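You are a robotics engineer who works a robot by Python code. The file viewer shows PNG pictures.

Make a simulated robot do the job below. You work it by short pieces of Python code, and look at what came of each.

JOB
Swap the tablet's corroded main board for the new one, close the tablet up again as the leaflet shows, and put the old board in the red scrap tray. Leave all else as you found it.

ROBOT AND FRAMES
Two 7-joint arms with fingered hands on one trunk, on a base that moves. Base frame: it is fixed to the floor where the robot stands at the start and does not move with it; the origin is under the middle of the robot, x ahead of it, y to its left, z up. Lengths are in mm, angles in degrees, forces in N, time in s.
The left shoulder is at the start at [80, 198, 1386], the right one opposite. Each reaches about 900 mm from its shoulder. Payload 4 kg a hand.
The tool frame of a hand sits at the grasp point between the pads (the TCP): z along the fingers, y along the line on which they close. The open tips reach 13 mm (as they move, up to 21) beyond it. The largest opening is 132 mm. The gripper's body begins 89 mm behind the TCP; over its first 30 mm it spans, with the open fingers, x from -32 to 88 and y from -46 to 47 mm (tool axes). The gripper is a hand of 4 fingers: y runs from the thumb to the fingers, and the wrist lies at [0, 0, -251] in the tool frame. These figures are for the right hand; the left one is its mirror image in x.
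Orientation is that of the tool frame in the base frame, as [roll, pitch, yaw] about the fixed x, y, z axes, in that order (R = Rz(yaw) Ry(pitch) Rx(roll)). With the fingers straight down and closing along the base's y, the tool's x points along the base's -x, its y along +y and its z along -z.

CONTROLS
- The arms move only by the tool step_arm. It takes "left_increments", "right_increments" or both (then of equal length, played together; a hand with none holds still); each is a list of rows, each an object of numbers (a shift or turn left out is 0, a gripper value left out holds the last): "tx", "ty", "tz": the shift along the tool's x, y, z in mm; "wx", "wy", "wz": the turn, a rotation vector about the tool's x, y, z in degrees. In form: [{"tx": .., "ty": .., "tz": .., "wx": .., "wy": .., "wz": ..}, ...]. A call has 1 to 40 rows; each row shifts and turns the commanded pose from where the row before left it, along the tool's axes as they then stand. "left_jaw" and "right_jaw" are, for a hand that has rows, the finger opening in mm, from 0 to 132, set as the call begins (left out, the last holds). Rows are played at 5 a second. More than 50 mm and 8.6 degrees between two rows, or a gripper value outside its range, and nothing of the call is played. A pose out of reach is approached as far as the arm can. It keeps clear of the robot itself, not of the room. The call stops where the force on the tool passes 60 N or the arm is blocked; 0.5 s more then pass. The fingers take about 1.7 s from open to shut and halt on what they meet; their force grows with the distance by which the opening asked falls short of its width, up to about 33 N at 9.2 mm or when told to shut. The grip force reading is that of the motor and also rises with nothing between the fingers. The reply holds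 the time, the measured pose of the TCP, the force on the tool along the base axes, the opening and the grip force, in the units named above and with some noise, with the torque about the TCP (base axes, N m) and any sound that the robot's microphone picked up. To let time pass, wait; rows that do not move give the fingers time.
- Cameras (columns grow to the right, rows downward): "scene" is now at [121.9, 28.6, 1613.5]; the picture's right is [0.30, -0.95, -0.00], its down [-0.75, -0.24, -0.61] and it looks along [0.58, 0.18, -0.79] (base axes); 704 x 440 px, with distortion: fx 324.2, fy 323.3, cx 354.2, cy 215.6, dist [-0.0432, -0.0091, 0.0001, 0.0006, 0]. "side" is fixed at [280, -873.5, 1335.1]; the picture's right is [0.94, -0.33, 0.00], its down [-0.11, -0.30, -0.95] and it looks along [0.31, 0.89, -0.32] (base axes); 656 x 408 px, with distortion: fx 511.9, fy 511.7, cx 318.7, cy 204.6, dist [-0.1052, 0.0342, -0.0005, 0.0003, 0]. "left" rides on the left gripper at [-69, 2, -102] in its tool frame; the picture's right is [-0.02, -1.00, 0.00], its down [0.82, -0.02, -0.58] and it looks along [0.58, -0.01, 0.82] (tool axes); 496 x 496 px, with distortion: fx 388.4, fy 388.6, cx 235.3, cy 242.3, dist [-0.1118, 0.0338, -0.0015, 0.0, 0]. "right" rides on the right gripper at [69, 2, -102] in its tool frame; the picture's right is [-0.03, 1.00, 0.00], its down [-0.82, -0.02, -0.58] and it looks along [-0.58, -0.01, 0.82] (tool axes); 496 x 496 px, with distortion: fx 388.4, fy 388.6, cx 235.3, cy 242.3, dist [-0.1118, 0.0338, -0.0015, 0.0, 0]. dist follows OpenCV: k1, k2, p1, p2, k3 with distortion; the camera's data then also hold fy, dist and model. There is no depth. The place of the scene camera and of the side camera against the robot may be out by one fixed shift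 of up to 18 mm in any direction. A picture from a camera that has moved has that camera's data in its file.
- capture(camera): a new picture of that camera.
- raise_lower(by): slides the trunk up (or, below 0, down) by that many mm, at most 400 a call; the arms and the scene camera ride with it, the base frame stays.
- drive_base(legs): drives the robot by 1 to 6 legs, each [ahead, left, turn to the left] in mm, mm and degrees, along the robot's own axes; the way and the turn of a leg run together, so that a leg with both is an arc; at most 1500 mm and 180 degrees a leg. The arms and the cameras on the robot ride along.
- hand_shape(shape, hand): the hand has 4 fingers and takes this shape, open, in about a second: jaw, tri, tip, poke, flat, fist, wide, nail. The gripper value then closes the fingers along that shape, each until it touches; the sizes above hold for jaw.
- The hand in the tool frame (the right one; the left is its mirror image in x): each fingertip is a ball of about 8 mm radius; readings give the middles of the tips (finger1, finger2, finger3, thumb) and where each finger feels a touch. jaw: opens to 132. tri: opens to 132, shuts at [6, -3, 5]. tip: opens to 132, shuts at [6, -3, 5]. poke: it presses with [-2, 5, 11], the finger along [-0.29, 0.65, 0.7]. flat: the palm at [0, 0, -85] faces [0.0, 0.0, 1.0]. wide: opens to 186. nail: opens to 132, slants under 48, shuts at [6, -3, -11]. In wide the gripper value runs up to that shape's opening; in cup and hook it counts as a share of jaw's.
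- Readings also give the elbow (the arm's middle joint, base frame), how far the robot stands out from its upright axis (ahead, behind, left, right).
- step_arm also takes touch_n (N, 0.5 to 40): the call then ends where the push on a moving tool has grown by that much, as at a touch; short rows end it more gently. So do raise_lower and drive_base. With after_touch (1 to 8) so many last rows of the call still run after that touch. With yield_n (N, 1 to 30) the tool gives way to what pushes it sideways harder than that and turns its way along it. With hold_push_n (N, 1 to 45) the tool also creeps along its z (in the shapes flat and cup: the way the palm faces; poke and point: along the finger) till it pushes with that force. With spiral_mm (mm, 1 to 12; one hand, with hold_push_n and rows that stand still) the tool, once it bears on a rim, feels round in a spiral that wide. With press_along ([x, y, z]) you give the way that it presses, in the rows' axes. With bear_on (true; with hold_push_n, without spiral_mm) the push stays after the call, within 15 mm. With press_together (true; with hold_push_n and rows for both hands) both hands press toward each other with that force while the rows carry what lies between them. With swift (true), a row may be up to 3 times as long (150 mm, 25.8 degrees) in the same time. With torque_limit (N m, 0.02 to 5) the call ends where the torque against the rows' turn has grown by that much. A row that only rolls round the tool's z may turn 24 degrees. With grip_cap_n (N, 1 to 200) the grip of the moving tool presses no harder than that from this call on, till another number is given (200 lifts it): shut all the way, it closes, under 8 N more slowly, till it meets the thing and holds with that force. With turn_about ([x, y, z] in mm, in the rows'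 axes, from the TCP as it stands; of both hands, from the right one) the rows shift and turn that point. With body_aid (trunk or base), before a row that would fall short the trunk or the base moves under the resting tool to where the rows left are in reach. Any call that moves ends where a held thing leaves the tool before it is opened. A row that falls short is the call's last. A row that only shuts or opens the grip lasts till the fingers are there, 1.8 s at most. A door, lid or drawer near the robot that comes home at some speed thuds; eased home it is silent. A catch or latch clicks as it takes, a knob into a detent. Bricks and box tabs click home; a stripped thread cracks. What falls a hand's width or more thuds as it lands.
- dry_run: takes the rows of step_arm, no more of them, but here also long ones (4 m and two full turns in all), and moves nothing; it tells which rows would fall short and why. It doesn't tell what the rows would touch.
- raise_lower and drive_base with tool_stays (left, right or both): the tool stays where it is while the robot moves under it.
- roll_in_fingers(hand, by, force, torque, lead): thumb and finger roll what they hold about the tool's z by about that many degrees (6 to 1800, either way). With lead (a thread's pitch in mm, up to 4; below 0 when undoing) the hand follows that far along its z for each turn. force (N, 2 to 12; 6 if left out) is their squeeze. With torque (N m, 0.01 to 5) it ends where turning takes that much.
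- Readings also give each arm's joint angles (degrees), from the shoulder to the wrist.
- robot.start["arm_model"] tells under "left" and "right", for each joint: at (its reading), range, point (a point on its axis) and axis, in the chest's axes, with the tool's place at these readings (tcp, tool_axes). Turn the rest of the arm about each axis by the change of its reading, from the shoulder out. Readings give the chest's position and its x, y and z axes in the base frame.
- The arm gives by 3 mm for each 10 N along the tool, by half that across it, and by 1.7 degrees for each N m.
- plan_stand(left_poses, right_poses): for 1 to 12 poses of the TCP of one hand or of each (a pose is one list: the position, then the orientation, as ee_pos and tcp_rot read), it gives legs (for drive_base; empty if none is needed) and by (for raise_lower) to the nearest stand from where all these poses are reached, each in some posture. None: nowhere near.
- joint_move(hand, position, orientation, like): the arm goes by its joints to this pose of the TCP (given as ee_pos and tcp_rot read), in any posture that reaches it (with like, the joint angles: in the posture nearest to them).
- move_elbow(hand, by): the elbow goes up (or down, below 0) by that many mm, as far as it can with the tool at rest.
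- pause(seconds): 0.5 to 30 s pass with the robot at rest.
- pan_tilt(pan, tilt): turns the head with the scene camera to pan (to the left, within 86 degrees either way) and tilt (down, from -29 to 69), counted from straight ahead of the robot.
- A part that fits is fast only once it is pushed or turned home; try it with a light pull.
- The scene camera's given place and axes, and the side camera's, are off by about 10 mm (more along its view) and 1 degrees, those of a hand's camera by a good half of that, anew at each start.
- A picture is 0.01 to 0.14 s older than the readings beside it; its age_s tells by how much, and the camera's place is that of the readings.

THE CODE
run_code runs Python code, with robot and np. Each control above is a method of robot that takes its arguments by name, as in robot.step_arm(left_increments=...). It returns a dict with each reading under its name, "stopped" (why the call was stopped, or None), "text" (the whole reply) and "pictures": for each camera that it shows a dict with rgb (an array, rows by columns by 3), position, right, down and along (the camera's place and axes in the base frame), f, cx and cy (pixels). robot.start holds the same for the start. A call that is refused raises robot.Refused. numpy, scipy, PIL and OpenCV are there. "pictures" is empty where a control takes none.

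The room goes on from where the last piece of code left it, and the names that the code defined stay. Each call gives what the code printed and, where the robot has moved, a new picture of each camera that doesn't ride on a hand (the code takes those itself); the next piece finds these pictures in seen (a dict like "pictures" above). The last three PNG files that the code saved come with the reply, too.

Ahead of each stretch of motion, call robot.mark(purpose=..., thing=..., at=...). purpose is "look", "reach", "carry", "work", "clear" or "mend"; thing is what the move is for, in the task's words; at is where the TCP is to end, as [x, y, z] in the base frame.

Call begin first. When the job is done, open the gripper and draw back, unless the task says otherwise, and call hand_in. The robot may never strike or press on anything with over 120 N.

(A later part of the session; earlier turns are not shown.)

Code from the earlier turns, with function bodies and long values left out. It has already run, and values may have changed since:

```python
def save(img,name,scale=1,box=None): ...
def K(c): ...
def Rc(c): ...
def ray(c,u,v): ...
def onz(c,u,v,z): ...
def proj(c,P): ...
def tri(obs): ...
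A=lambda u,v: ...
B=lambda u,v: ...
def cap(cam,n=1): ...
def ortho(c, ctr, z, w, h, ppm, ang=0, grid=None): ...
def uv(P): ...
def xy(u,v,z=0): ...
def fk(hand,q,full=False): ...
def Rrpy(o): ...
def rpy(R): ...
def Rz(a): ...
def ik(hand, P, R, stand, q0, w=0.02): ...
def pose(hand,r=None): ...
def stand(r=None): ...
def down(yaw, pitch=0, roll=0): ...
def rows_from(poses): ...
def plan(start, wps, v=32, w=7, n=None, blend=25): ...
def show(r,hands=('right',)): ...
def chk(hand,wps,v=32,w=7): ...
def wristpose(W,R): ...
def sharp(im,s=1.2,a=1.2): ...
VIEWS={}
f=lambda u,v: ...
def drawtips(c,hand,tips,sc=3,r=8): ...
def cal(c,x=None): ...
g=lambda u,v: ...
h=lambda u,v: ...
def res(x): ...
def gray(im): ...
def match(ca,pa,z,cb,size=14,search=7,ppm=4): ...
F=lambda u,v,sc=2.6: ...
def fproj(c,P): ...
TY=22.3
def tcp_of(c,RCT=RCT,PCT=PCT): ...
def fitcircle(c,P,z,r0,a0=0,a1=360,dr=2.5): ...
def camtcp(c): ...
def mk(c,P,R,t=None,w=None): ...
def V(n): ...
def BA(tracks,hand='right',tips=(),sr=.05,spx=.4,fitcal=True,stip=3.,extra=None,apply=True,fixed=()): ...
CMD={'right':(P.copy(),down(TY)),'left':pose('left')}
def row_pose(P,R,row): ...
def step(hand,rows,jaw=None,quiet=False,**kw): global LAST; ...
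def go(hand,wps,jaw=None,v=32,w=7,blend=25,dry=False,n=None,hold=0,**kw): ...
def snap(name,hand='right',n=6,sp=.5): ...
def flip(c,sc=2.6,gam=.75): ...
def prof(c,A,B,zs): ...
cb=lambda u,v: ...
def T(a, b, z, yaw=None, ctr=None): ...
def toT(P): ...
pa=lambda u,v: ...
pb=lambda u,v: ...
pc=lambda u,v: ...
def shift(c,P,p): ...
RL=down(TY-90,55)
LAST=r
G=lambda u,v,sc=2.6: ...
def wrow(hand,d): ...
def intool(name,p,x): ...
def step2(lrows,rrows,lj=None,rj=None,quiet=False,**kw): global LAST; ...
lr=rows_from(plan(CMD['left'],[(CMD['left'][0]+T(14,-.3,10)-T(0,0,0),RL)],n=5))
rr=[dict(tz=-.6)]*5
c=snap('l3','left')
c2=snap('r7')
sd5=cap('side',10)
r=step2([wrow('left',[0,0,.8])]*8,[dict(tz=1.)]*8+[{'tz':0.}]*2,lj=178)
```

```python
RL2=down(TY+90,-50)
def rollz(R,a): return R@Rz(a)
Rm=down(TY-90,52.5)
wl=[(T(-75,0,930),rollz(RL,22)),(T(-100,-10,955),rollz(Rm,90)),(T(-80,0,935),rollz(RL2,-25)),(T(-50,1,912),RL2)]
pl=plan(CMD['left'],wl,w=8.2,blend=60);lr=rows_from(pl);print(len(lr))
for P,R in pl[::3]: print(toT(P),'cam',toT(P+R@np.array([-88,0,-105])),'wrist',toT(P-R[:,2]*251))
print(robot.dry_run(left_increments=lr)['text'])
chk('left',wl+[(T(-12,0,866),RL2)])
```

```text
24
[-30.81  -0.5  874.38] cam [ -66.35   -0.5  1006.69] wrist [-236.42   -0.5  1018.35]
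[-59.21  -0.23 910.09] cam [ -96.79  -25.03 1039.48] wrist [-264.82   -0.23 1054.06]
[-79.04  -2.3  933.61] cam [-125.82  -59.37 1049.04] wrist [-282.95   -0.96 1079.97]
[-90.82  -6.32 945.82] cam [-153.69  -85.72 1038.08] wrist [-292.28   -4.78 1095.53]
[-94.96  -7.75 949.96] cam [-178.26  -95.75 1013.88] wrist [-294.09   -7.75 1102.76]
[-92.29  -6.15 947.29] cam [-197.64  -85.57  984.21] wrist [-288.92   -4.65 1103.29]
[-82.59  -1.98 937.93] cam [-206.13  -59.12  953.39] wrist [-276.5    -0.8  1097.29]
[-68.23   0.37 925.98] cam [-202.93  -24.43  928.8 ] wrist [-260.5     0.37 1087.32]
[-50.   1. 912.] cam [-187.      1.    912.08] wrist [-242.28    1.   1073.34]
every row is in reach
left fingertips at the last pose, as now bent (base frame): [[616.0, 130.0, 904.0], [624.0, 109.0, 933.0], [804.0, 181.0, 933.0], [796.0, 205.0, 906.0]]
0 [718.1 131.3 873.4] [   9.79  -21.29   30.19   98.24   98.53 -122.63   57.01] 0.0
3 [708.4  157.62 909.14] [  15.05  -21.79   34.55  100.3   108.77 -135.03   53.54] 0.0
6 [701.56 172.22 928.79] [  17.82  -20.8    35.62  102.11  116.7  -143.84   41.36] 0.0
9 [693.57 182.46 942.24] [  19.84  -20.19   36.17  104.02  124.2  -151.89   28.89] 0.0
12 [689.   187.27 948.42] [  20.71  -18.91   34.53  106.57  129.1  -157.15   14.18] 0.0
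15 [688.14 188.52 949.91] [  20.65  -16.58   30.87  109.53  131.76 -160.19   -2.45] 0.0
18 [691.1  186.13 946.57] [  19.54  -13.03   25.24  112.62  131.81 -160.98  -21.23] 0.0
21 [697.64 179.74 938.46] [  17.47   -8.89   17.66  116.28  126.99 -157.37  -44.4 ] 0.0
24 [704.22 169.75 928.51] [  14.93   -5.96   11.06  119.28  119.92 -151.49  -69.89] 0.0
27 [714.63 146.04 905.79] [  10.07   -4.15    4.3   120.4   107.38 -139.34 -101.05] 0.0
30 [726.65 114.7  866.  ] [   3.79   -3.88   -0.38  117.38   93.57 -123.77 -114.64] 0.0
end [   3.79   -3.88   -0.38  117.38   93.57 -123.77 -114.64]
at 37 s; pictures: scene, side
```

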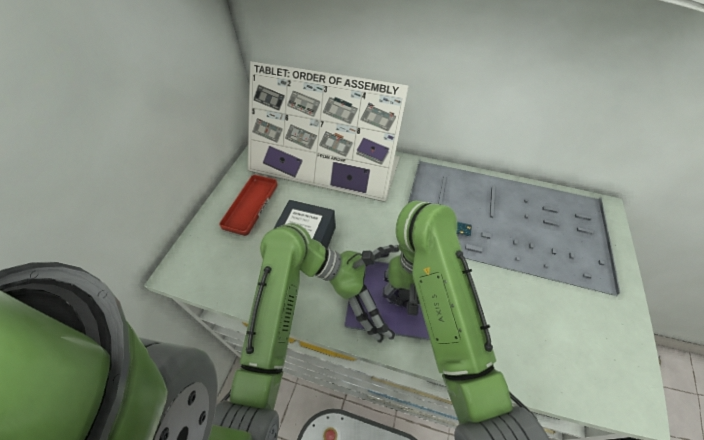

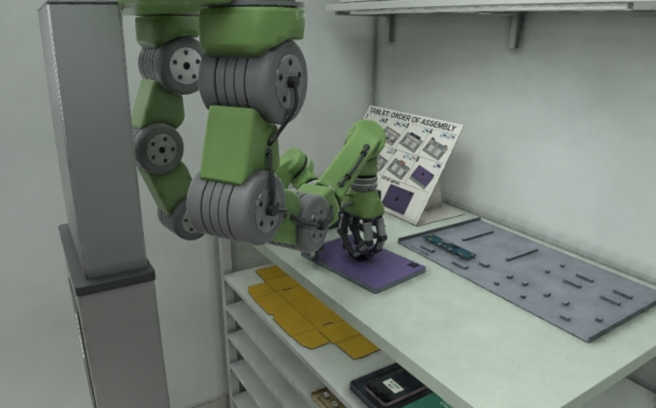

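```python
wl=[(T(-85,0,925),rollz(RL,15)),(T(-138,-10,960),rollz(Rm,90)),(T(-112,0,940),rollz(RL2,-25)),(T(-72,1,915),RL2)]
pl=plan(CMD['left'],wl,w=8.2,blend=60);lr=rows_from(pl)
t=robot.dry_run(left_increments=lr)['text'];print(len(lr),t)
if 'every row' in t:
    robot.mark(purpose='mend',thing='tablet frame',at=T(-12,0,866).tolist())
    r=step2(lr,[{'tz':0.}],lj=100,rj=46);print(r['left_fingertips'],r['right_fingertips'])
    c=snap('l4','left');c2=snap('r8');save(flip(c,2),'a.png');save(flip(c2),'b.png')
```

```text
25 every row is in reach
left fingertips at the last pose, as now bent (base frame): [[608.0, 151.0, 907.0], [615.0, 130.0, 935.0], [795.0, 202.0, 935.0], [787.0, 225.0, 909.0]]
t 42.8 stopped None
left [703.5, 169.6, 915.9] [-179.6, -50.0, -68.3] F [0.0, -0.7, 0.3] T [-0.04, 0.0, -0.01] w 99.0 gf 0.0 q [14.8, -17.6, 28.9, 106.2, 110.0, -142.3, -105.2]
right [730.2, 103.6, 868.9] [179.9, 0.1, -157.7] F [0.1, -0.5, -0.5] T [0.01, 0.01, -0.02] w 45.8 gf 0.0 q [-31.9, -16.5, 67.1, 60.1, 123.8, 143.1, 54.8]
  > left joints allow a turn about the tool's z of: [70.0, -170.0]
  > right joints allow a turn about the tool's z of: [130.0, -240.0]
  cmd [704.8  170.59 915.  ] [730.6  103.39 870.27]
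[[-17.7, 57.8, 4.7], [17.6, 57.8, 4.7], [17.2, -56.5, 4.5], [-17.2, -57.9, 5.6]] [[18.0, 31.4, 5.5], [-17.9, 31.2, 5.2], [-18.6, -31.1, 5.2], [19.0, -30.8, 4.9]]
at 43 s; pictures: scene, side, a.png, b.png
```

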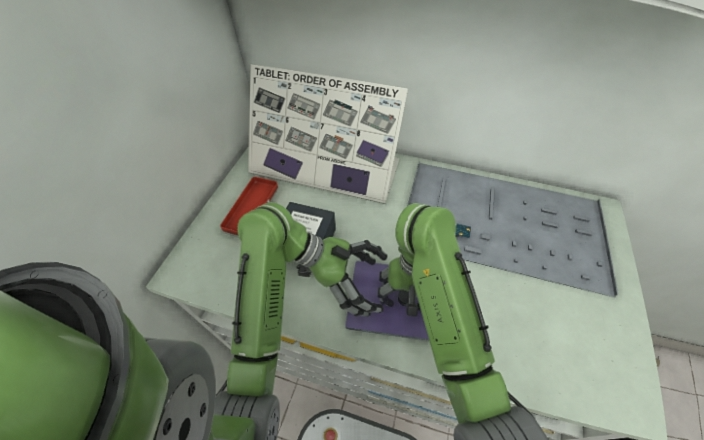

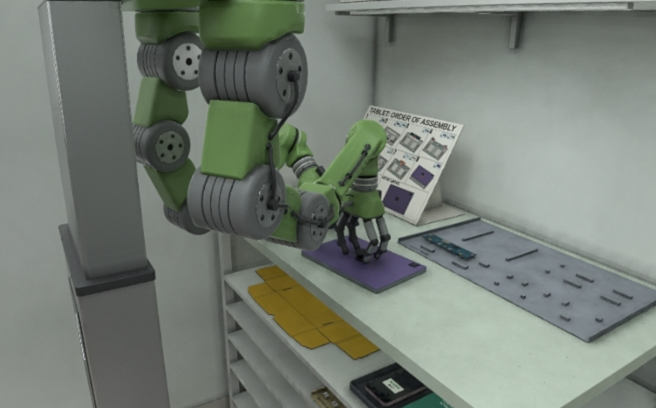

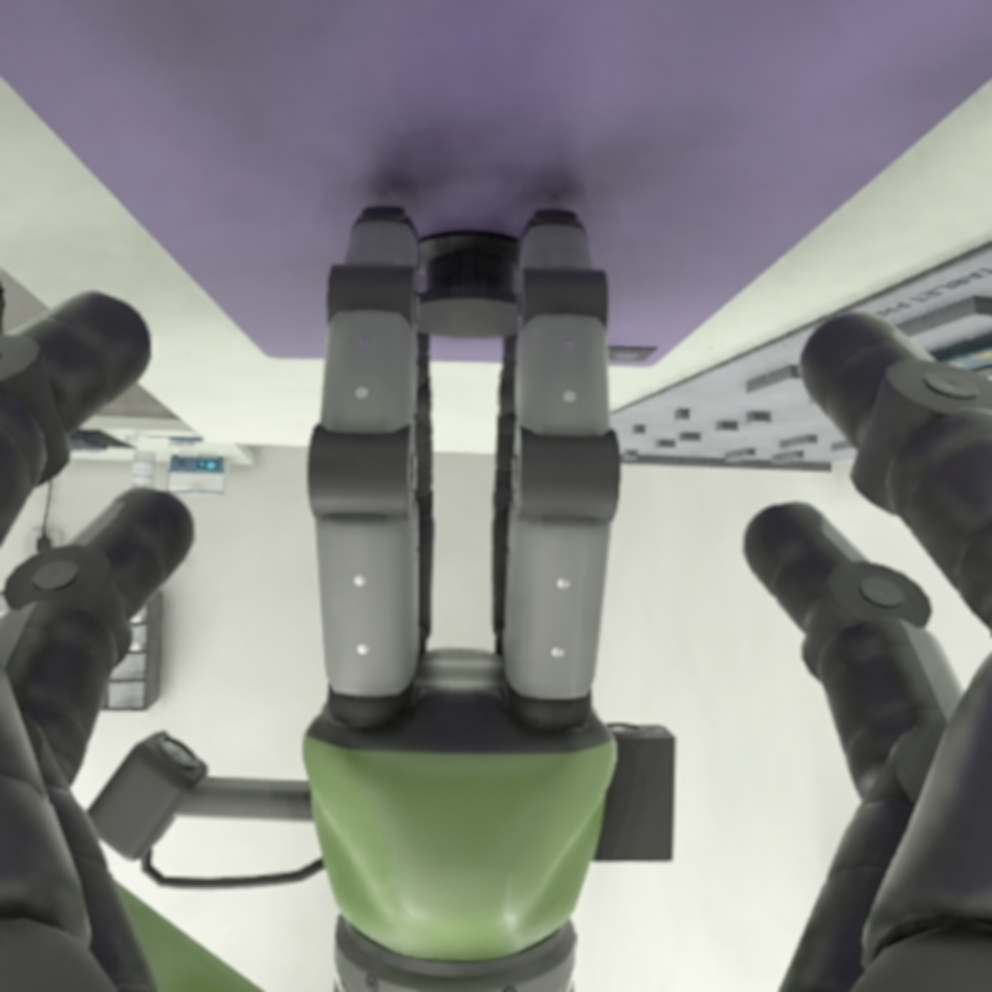

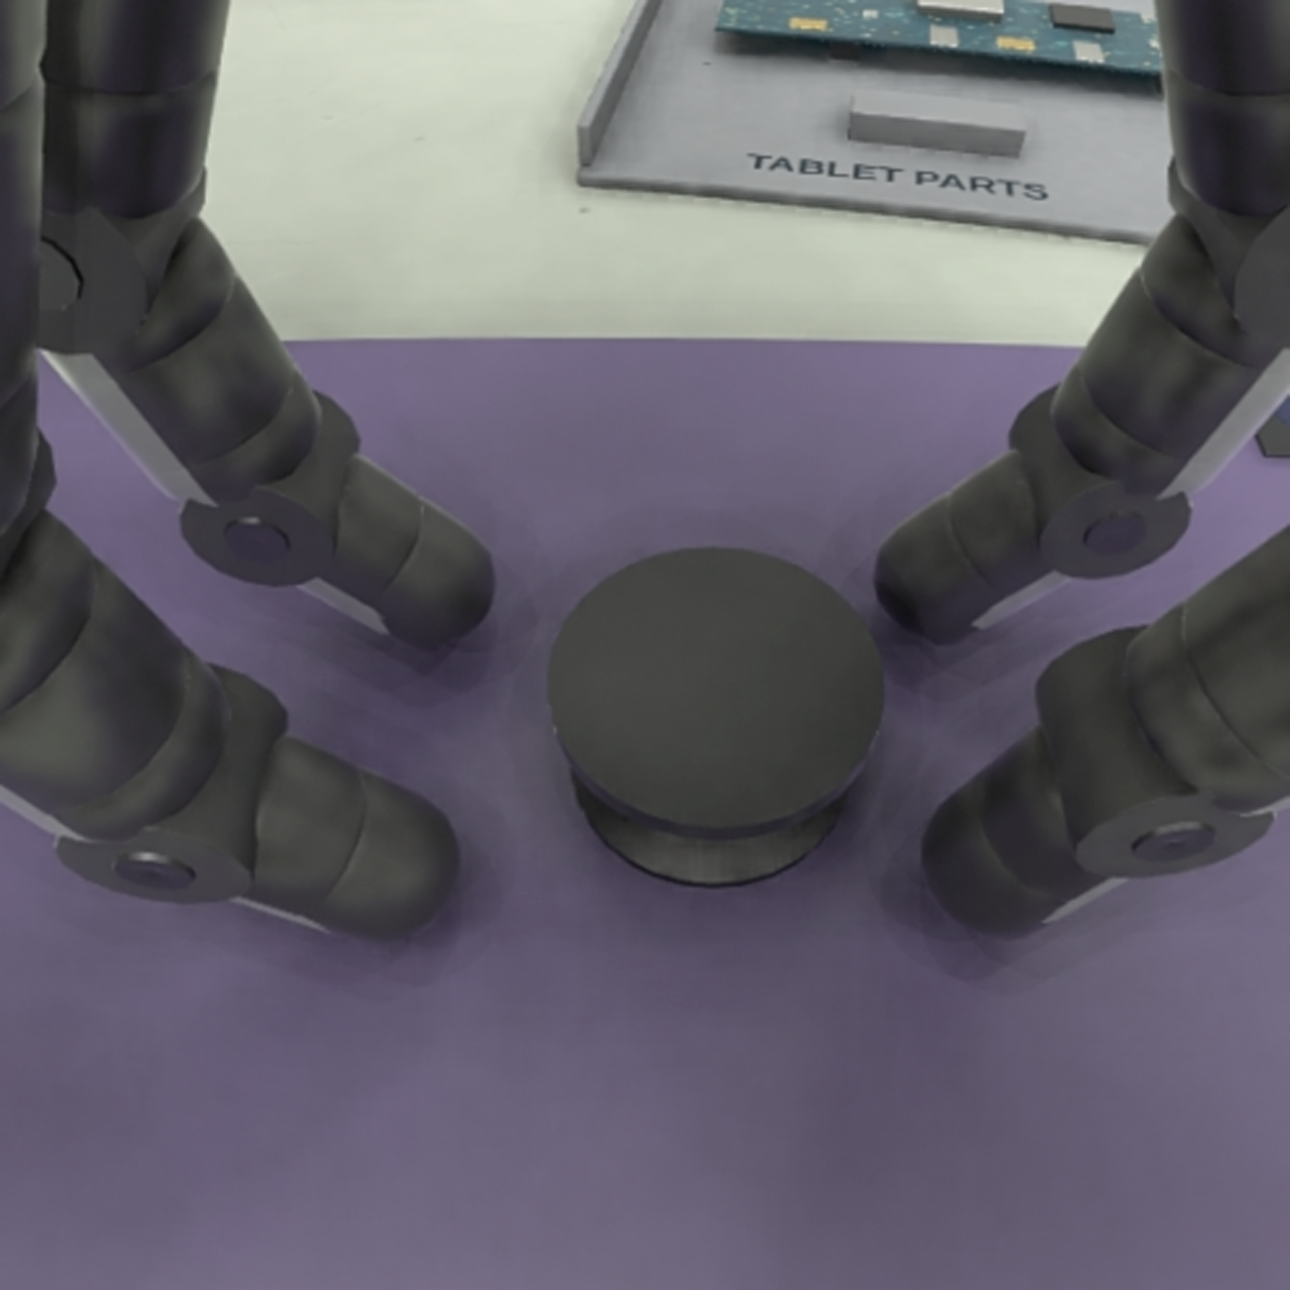

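```python
c=V('r8');zk=868.5
C,r_=fitcircle(c,onz(c,*F(716,685),zk),zk,17.8,TY-110,TY+110);P,R=c['tcp'];kt=R.T@(C-P);print(C,r_,kt,toT(C))
e=[toT(onz(c,*F(*p),852)) for p in ((330,341),(680,338),(1060,347))];print(e,np.degrees(np.arctan2(e[2][1]-e[0][1],e[2][0]-e[0][0])))
rows=[dict(tx=float(kt[0])/2,ty=float(kt[1])/2,tz=1.)]*2+[dict(tz=.8)]*12+[dict(tz=-.8)]
P0=CMD['right'][0].copy()
r=step('right',rows,touch_n=2,after_touch=1)
CMD['right']=(np.r_[C[:2],CMD['right'][0][2]],down(TY))
c=snap('l5','left');c2=snap('r9');save(flip(c,2)[::-1,::-1],'a.png');save(flip(c2),'b.png')
```

```text
[734.21 101.78 868.5 ] 18.572871445639766 [-2.72 -2.86  1.77] [  2.82   2.09 868.5 ]
[array([-60.09,  84.21, 852.  ]), array([  0.71,  82.99, 852.  ]), array([ 66.82,  80.96, 852.  ])] -1.4631093026673723
t 44.7 stopped None
right [734.9, 101.7, 866.4] [179.9, 0.1, -157.7] F [0.6, 0.4, 0.1] T [-0.02, 0.03, -0.01] w 45.8 gf 0.1 q [-31.4, -15.8, 66.4, 59.9, 124.2, 142.5, 54.7]
  > right joints allow a turn about the tool's z of: [130.0, -240.0]
  > a touch in row 5; it went on from row 15
  cmd [734.2  101.78 859.47] reading-cmd [ 0.7  -0.08  6.93]
at 45 s; pictures: scene, side, a.png, b.png
```

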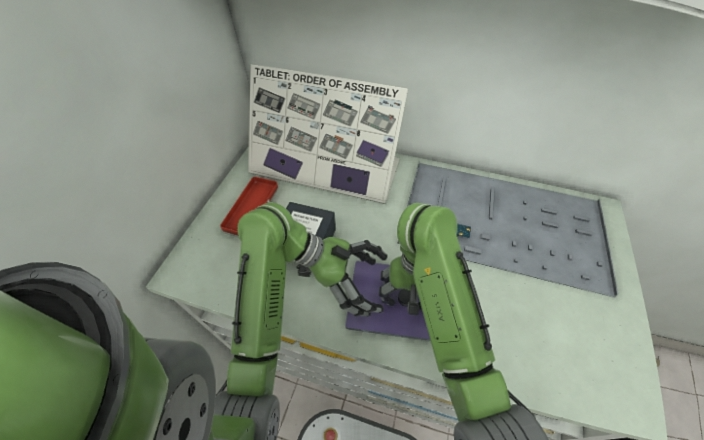

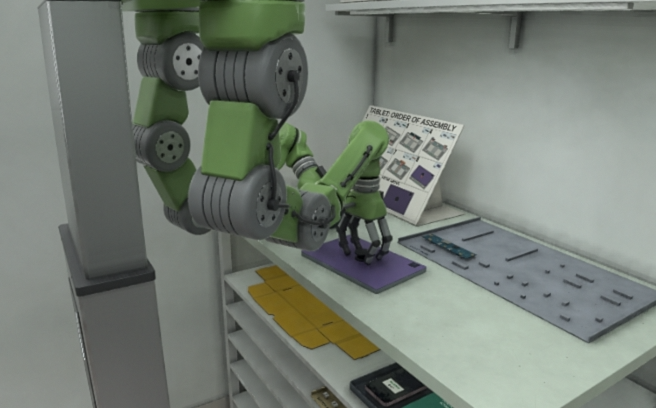

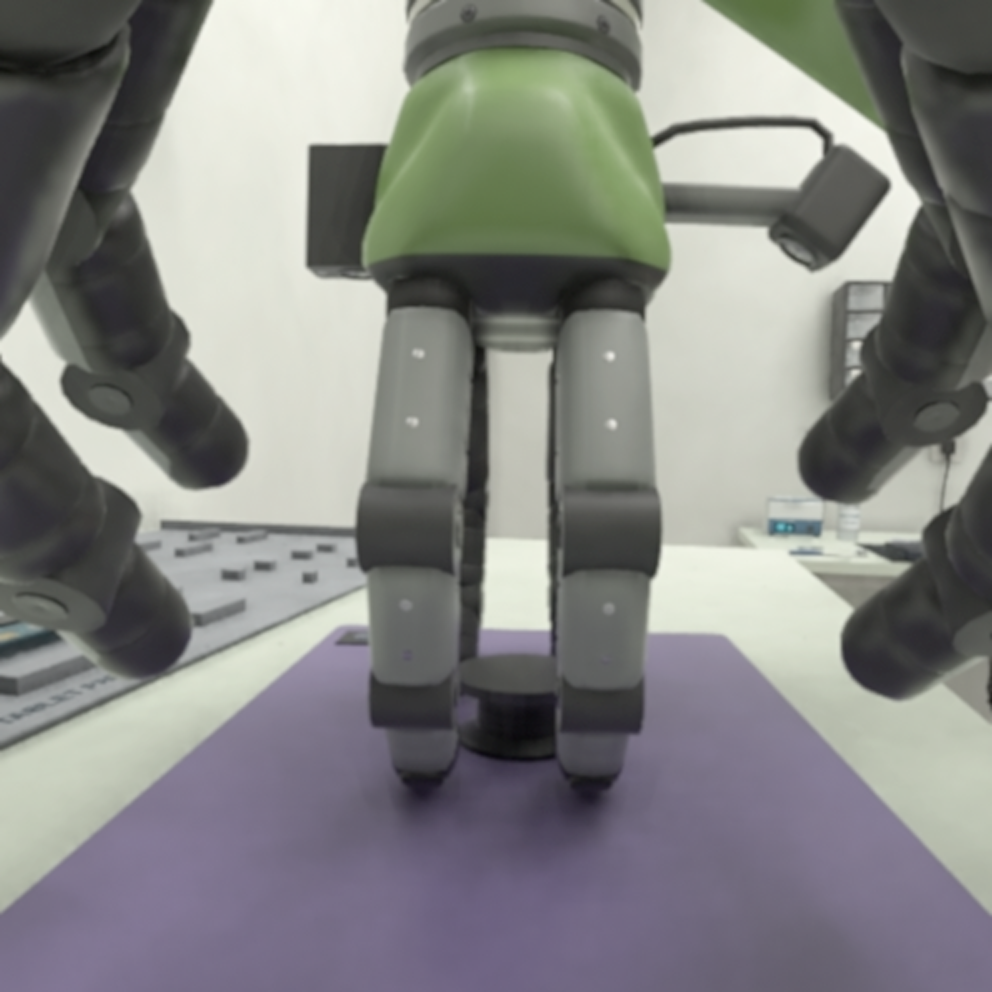

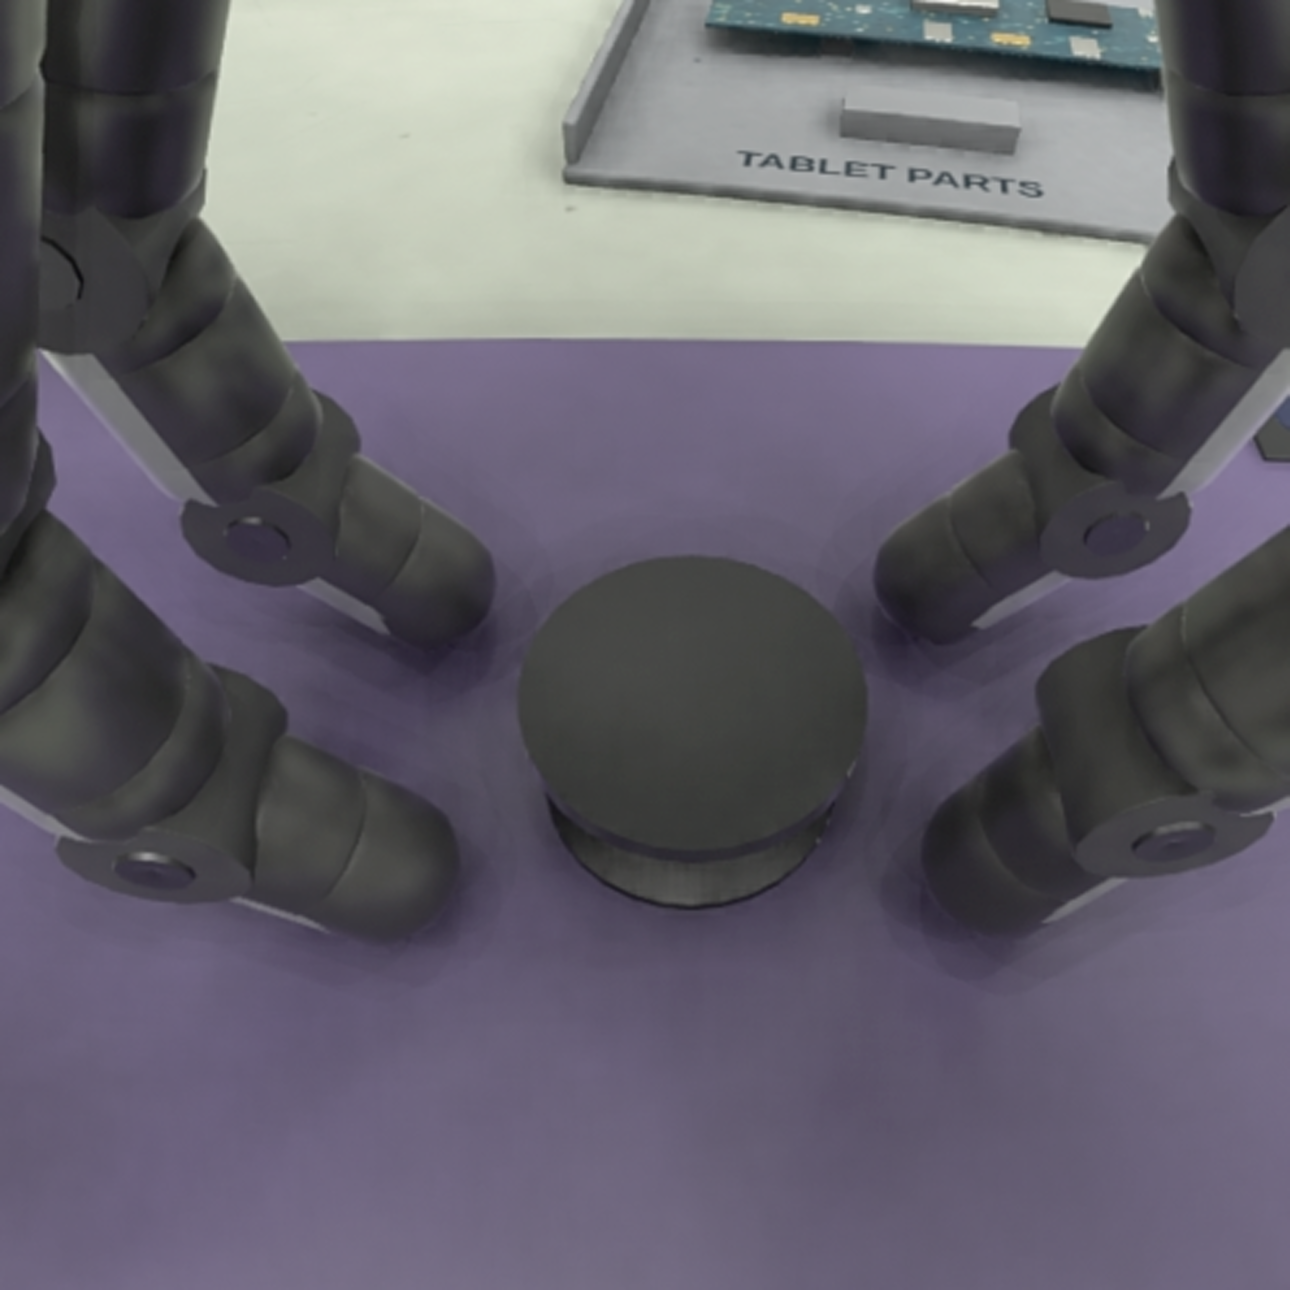

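```python
def step(hand,rows,jaw=None,quiet=False,**kw):
    global LAST
    a={hand+'_increments':rows}
    if jaw is not None:a[hand+'_jaw']=float(jaw)
    r=robot.step_arm(**a,**kw);LAST=r
    P,R=CMD[hand];P0=P.copy()
    for row in rows:P,R=row_pose(P,R,row)
    Pm,Rm=pose(hand)
    odd=r['stopped'] or 'out of reach' in r['text'] or 'hold_push_n' in kw or 'yield_n' in kw or 'a touch in row' in r['text']
    if odd:
        c=cap(hand,1);c['hand']=hand;Pm=(Pm+camtcp(c)[0])/2
        if np.linalg.norm((P-Pm)[:2])<3.5 and 'yield_n' not in kw and 'spiral_mm' not in kw and 'out of reach' not in r['text']: P=np.r_[P[:2],Pm[2]]
        else: P,R=Pm,camtcp(c)[1]
    CMD[hand]=(P,R)
    if not quiet: show(r,(hand,));print('  cmd',P,'reading-cmd',pose(hand)[0]-P)
    return r
CMD['right']=(np.array([734.2,101.8,866.5]),down(22.3));VIEWS['r9']['P0']=CMD['right'][0].copy();VIEWS['r9']['P']=CMD['right'][0].copy()
TC=np.array([734.4,101.6]);TY=20.85
RL2=down(TY+90,-50)
lr=rows_from(plan(CMD['left'],[(T(-42,0,892),RL2),(T(-15,0,864),RL2)],n=12,blend=30))
t=robot.dry_run(left_increments=lr)['text'];print(t)
if 'every row' in t:
    robot.mark(purpose='reach',thing='tablet frame and back cover',at=T(-15,0,864).tolist())
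    r=step2(lr,[{'tz':0.}],lj=176,rj=0,grip_cap_n=18);print(r['left_fingertips'],r['right_fingertips'])
    c=snap('l6','left');c2=snap('r10');save(flip(c,2)[::-1,::-1],'a.png');save(flip(c2),'b.png')
```

```text
every row is in reach
left fingertips at the last pose, as now bent (base frame): [[672.0, 102.0, 847.0], [680.0, 80.0, 875.0], [788.0, 121.0, 875.0], [781.0, 143.0, 848.0]]
t 48.2 stopped None
left [729.1, 114.7, 865.4] [-179.6, -49.9, -69.7] F [-0.2, 0.1, -0.7] T [0.03, 0.02, 0.01] w 174.5 gf 0.0 q [3.7, -13.6, 19.1, 103.9, 91.9, -121.2, -120.2]
right [734.9, 101.5, 866.8] [179.9, 0.1, -157.7] F [-1.0, 0.2, -0.2] T [0.03, 0.0, -0.01] w 10.7 gf 13.2 q [-31.4, -16.0, 66.5, 59.9, 124.1, 142.6, 54.6]
  > right_touch: [[16.2, 12.6, 2.8], -, -, [16.3, -14.3, 0.9]]
  > left joints allow a turn about the tool's z of: [50.0, -320.0]
  > right joints allow a turn about the tool's z of: [130.0, -240.0]
  cmd [729.06 115.62 864.  ] [734.2 101.8 866.5]
[[-18.1, 96.3, -9.2], [18.5, 96.7, -8.9], [17.9, -96.1, -8.5], [-17.1, -95.7, -9.4]] [[17.8, 13.8, 4.8], [-18.1, 5.2, 4.5], [-17.7, -6.0, 4.4], [18.4, -15.6, 5.5]]
at 48 s; pictures: scene, side, a.png, b.png
```

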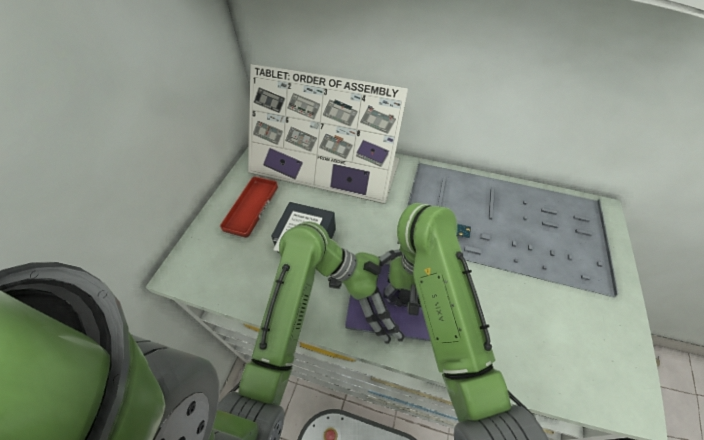

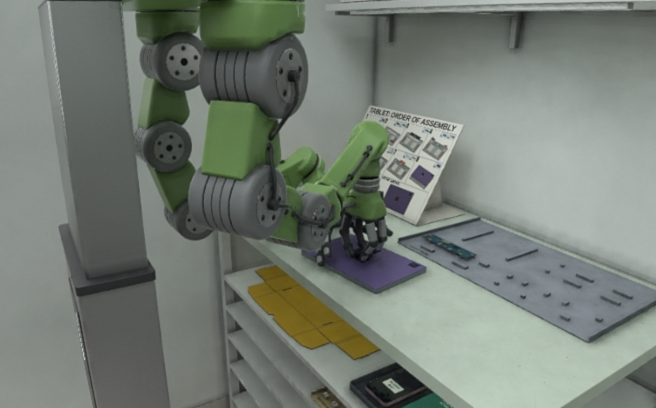

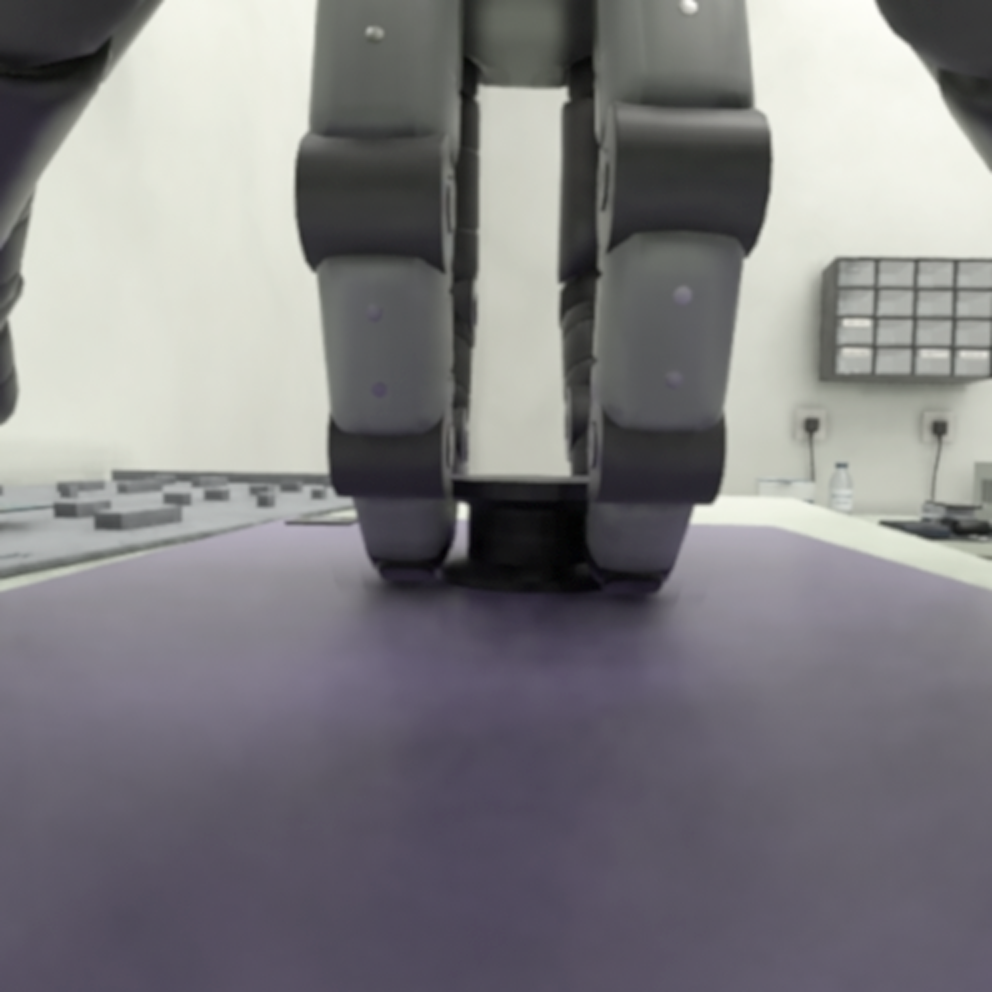

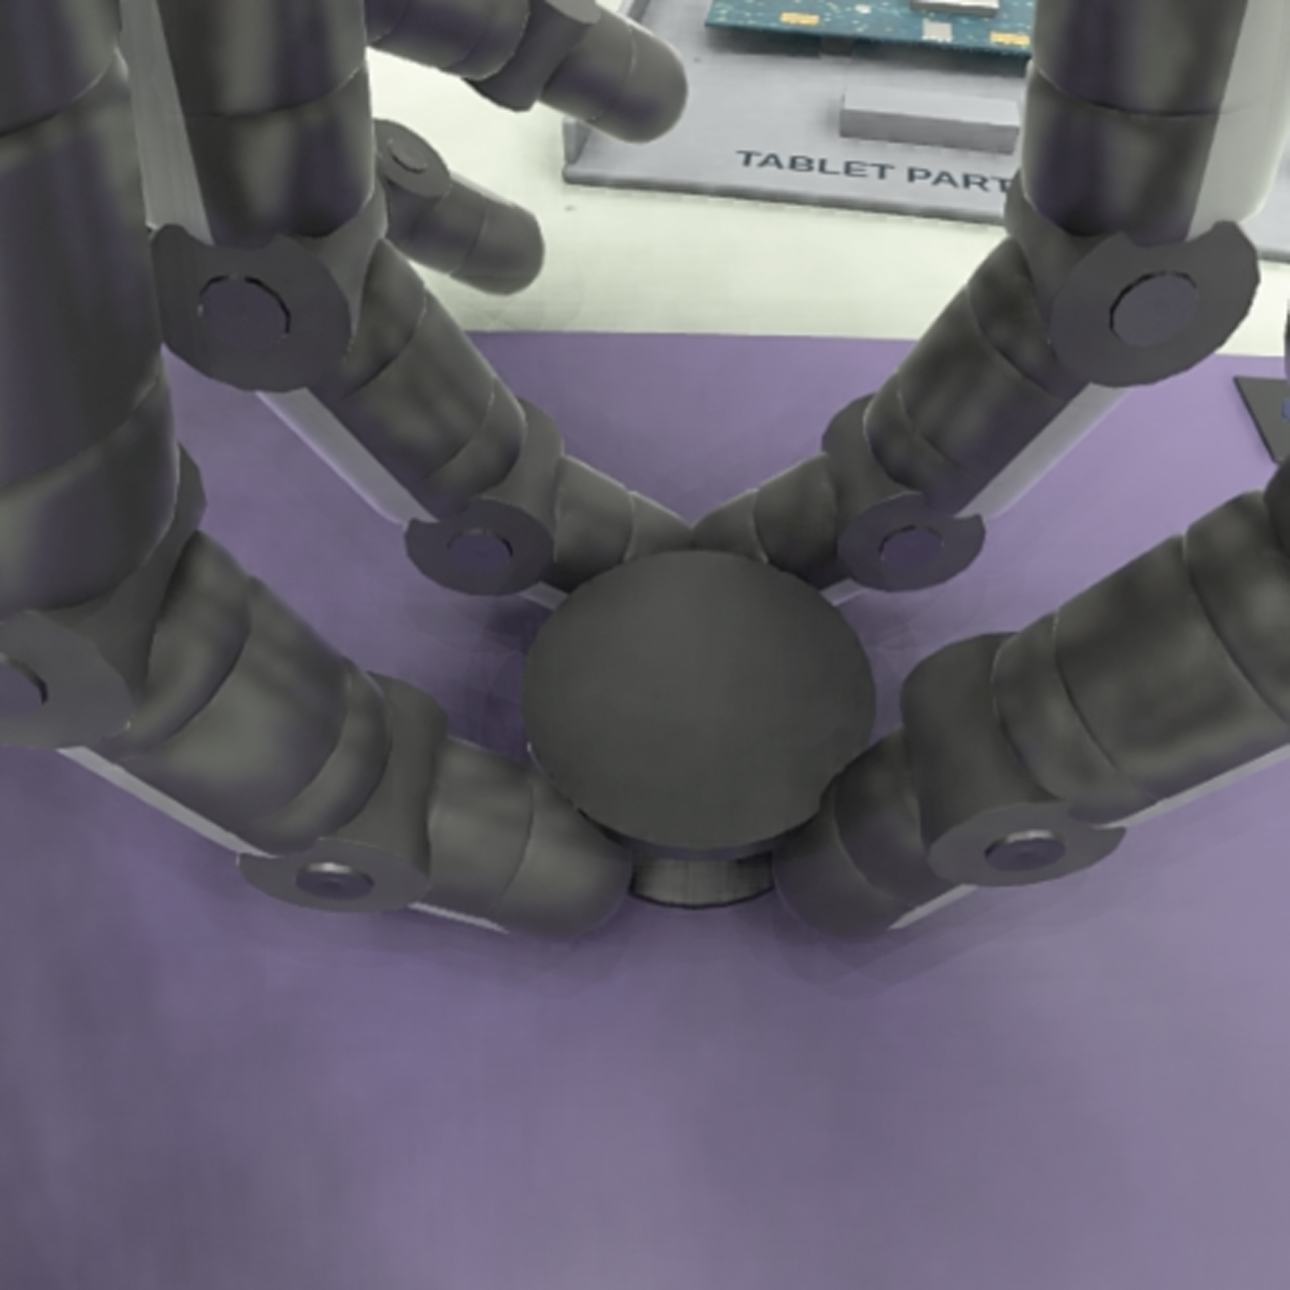

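```python
robot.mark(purpose='work',thing='tablet frame',at=T(-15,0,862).tolist())
r=step('left',[wrow('left',[0,0,-.5])]*2+[{'tz':0.}]*5,jaw=135,grip_cap_n=200);show(r);print(r['left_fingertips'],r['right_fingertips'])
c=snap('l7','left');c2=snap('r11');save(flip(c,2)[::-1,::-1],'a.png');save(flip(c2),'b.png')
```

```text
t 50.7 stopped None
left [729.4, 116.4, 872.2] [-179.9, -49.9, -69.5] F [-2.6, 3.9, 23.1] T [0.15, 0.48, -0.07] w 131.5 gf 0.8 q [3.9, -13.3, 20.1, 103.8, 93.2, -123.1, -118.2]
  > left_mean force: [-2.99, 3.26, 21.42]
  > left_touch: [[-22.3, 78.9, 5.9], -, -, [-19.5, -71.8, 9.0]]
  > right_mean force: [1.89, -1.9, -5.33]
  > right_touch: [[16.1, 11.2, 2.6], -, -, [15.7, -12.4, 1.2]]
  > left joints allow a turn about the tool's z of: [50.0, -320.0]
  cmd [729.06 115.62 863.  ] reading-cmd [0.34 0.78 9.2 ]
t 50.7 stopped None
right [734.0, 101.3, 864.4] [180.0, 0.2, -157.6] F [1.5, -0.9, -5.2] T [-0.01, -0.05, 0.07] w 11.0 gf 18.0 q [-31.3, -15.8, 66.0, 60.0, 124.4, 142.1, 54.7]
  > left_mean force: [-2.99, 3.26, 21.42]
  > left_touch: [[-22.3, 78.9, 5.9], -, -, [-19.5, -71.8, 9.0]]
  > right_mean force: [1.89, -1.9, -5.33]
  > right_touch: [[16.1, 11.2, 2.6], -, -, [15.7, -12.4, 1.2]]
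  > left joints allow a turn about the tool's z of: [50.0, -320.0]
[[-17.6, 79.4, 3.0], [18.1, 72.2, 6.1], [17.6, -72.9, 6.0], [-15.6, -72.3, 6.3]] [[18.3, 11.7, 3.8], [-18.0, 3.9, 3.5], [-17.7, -6.0, 4.4], [19.0, -14.3, 3.1]]
at 51 s; pictures: scene, side, a.png, b.png
```

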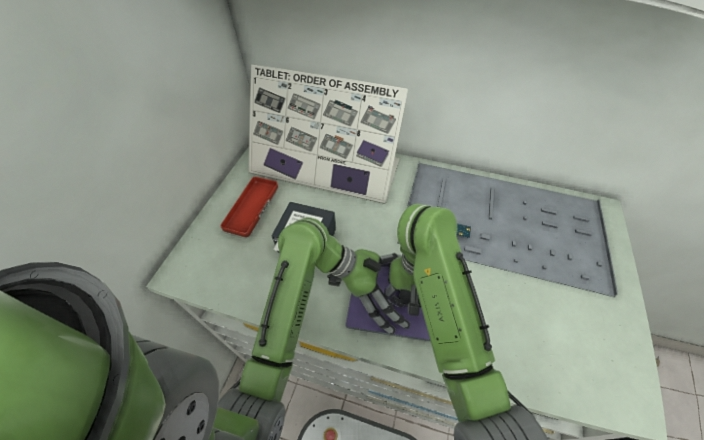

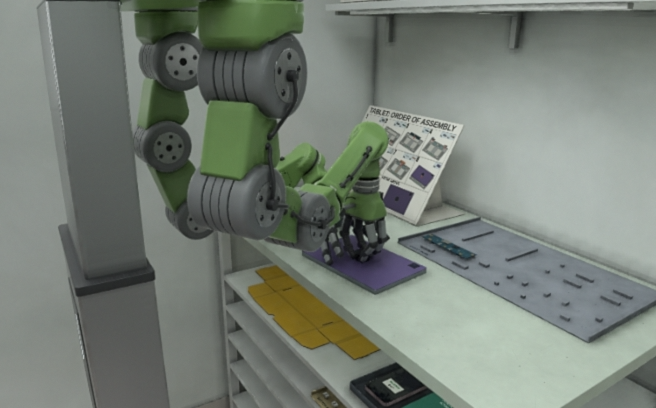

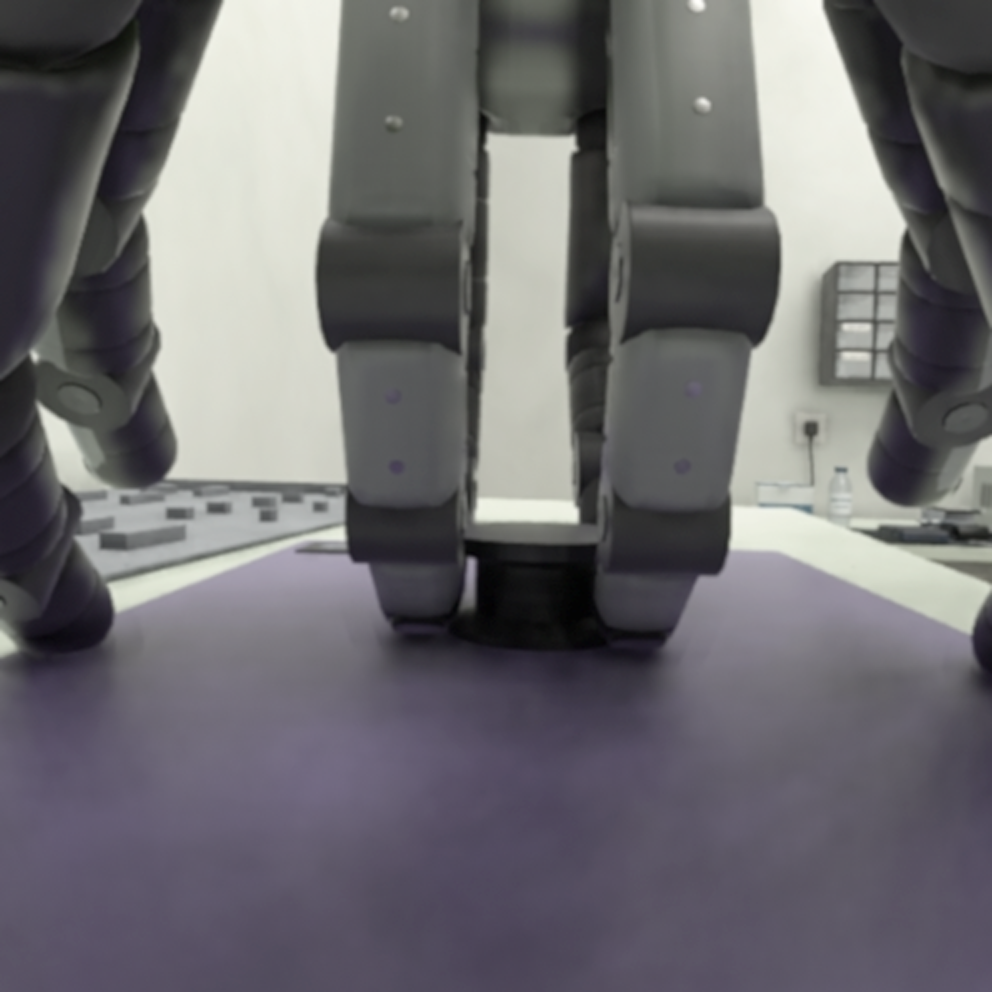

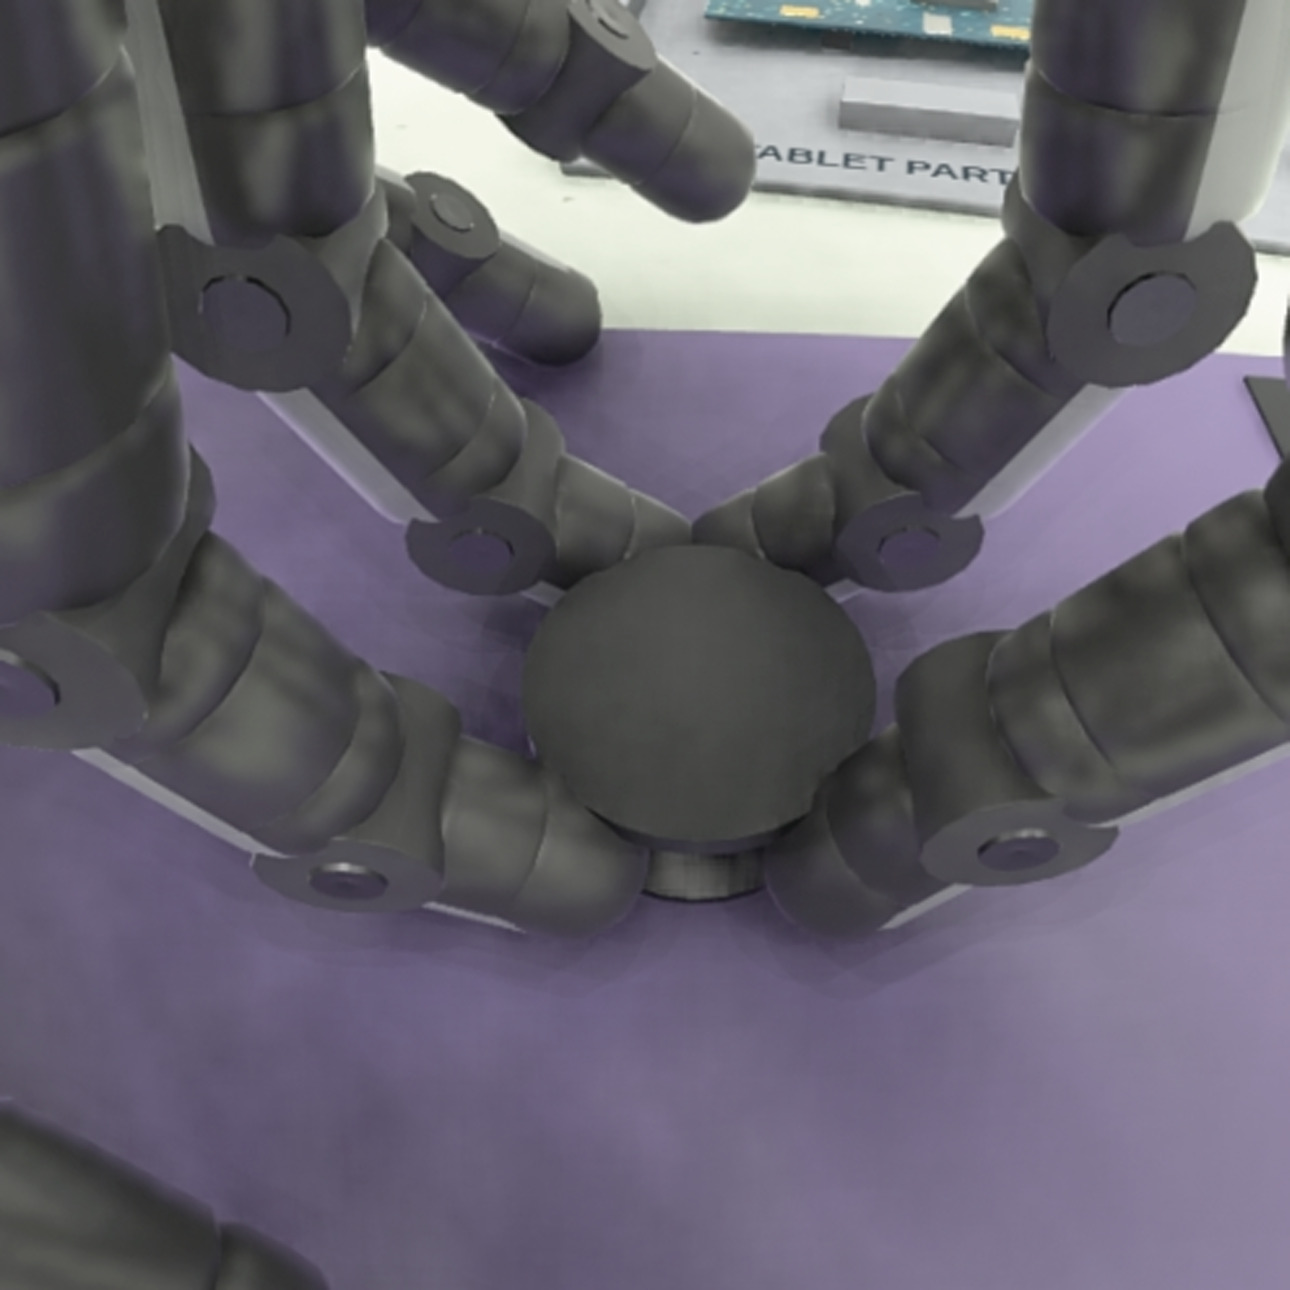

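```python
robot.mark(purpose='mend',thing='tablet frame',at=T(-15,0,860).tolist())
db=T(0,1.5,0)-T(0,0,0)
r=step2([{'tz':0.}]*3+[wrow('left',db/4+[0,0,-.8])]*4,[{'tz':0.}]*3+[dict(tz=-1.4)]*4,lj=178)
print(r['left_fingertips'])
c=snap('l8','left');c2=snap('r12');save(flip(c,2)[::-1,::-1],'a.png');save(flip(c2),'b.png')
sd5=cap('side',10);save(sd5['rgb'],'c.png',10,(292,225,432,300))
```

```text
t 54.6 stopped None
left [730.5, 116.1, 860.3] [179.6, -50.0, -69.4] F [-2.2, 0.0, 2.2] T [-0.02, 0.14, -0.01] w 178.5 gf 0.0 q [3.7, -13.1, 19.0, 102.8, 92.0, -121.4, -120.5]
right [733.5, 101.4, 875.4] [-180.0, 0.4, -157.7] F [1.7, 0.0, -6.3] T [-0.02, -0.22, 0.0] w 11.1 gf 17.6 q [-31.5, -16.5, 68.1, 59.7, 122.9, 144.0, 53.6]
  > left_touch: [[-22.5, 82.9, -25.9], -, -, -]
  > right_touch: [[16.3, 11.6, 2.1], -, -, [16.0, -14.0, 1.2]]
  > left joints allow a turn about the tool's z of: [50.0, -320.0]
  > right joints allow a turn about the tool's z of: [130.0, -240.0]
  cmd [730.46 116.15 859.8 ] [734.2 101.8 872.1]
[[-18.2, 98.4, -9.9], [17.8, 96.2, -8.9], [17.9, -97.1, -9.7], [-19.3, -97.3, -11.7]]
at 55 s; pictures: scene, side, a.png, b.png, c.png
```

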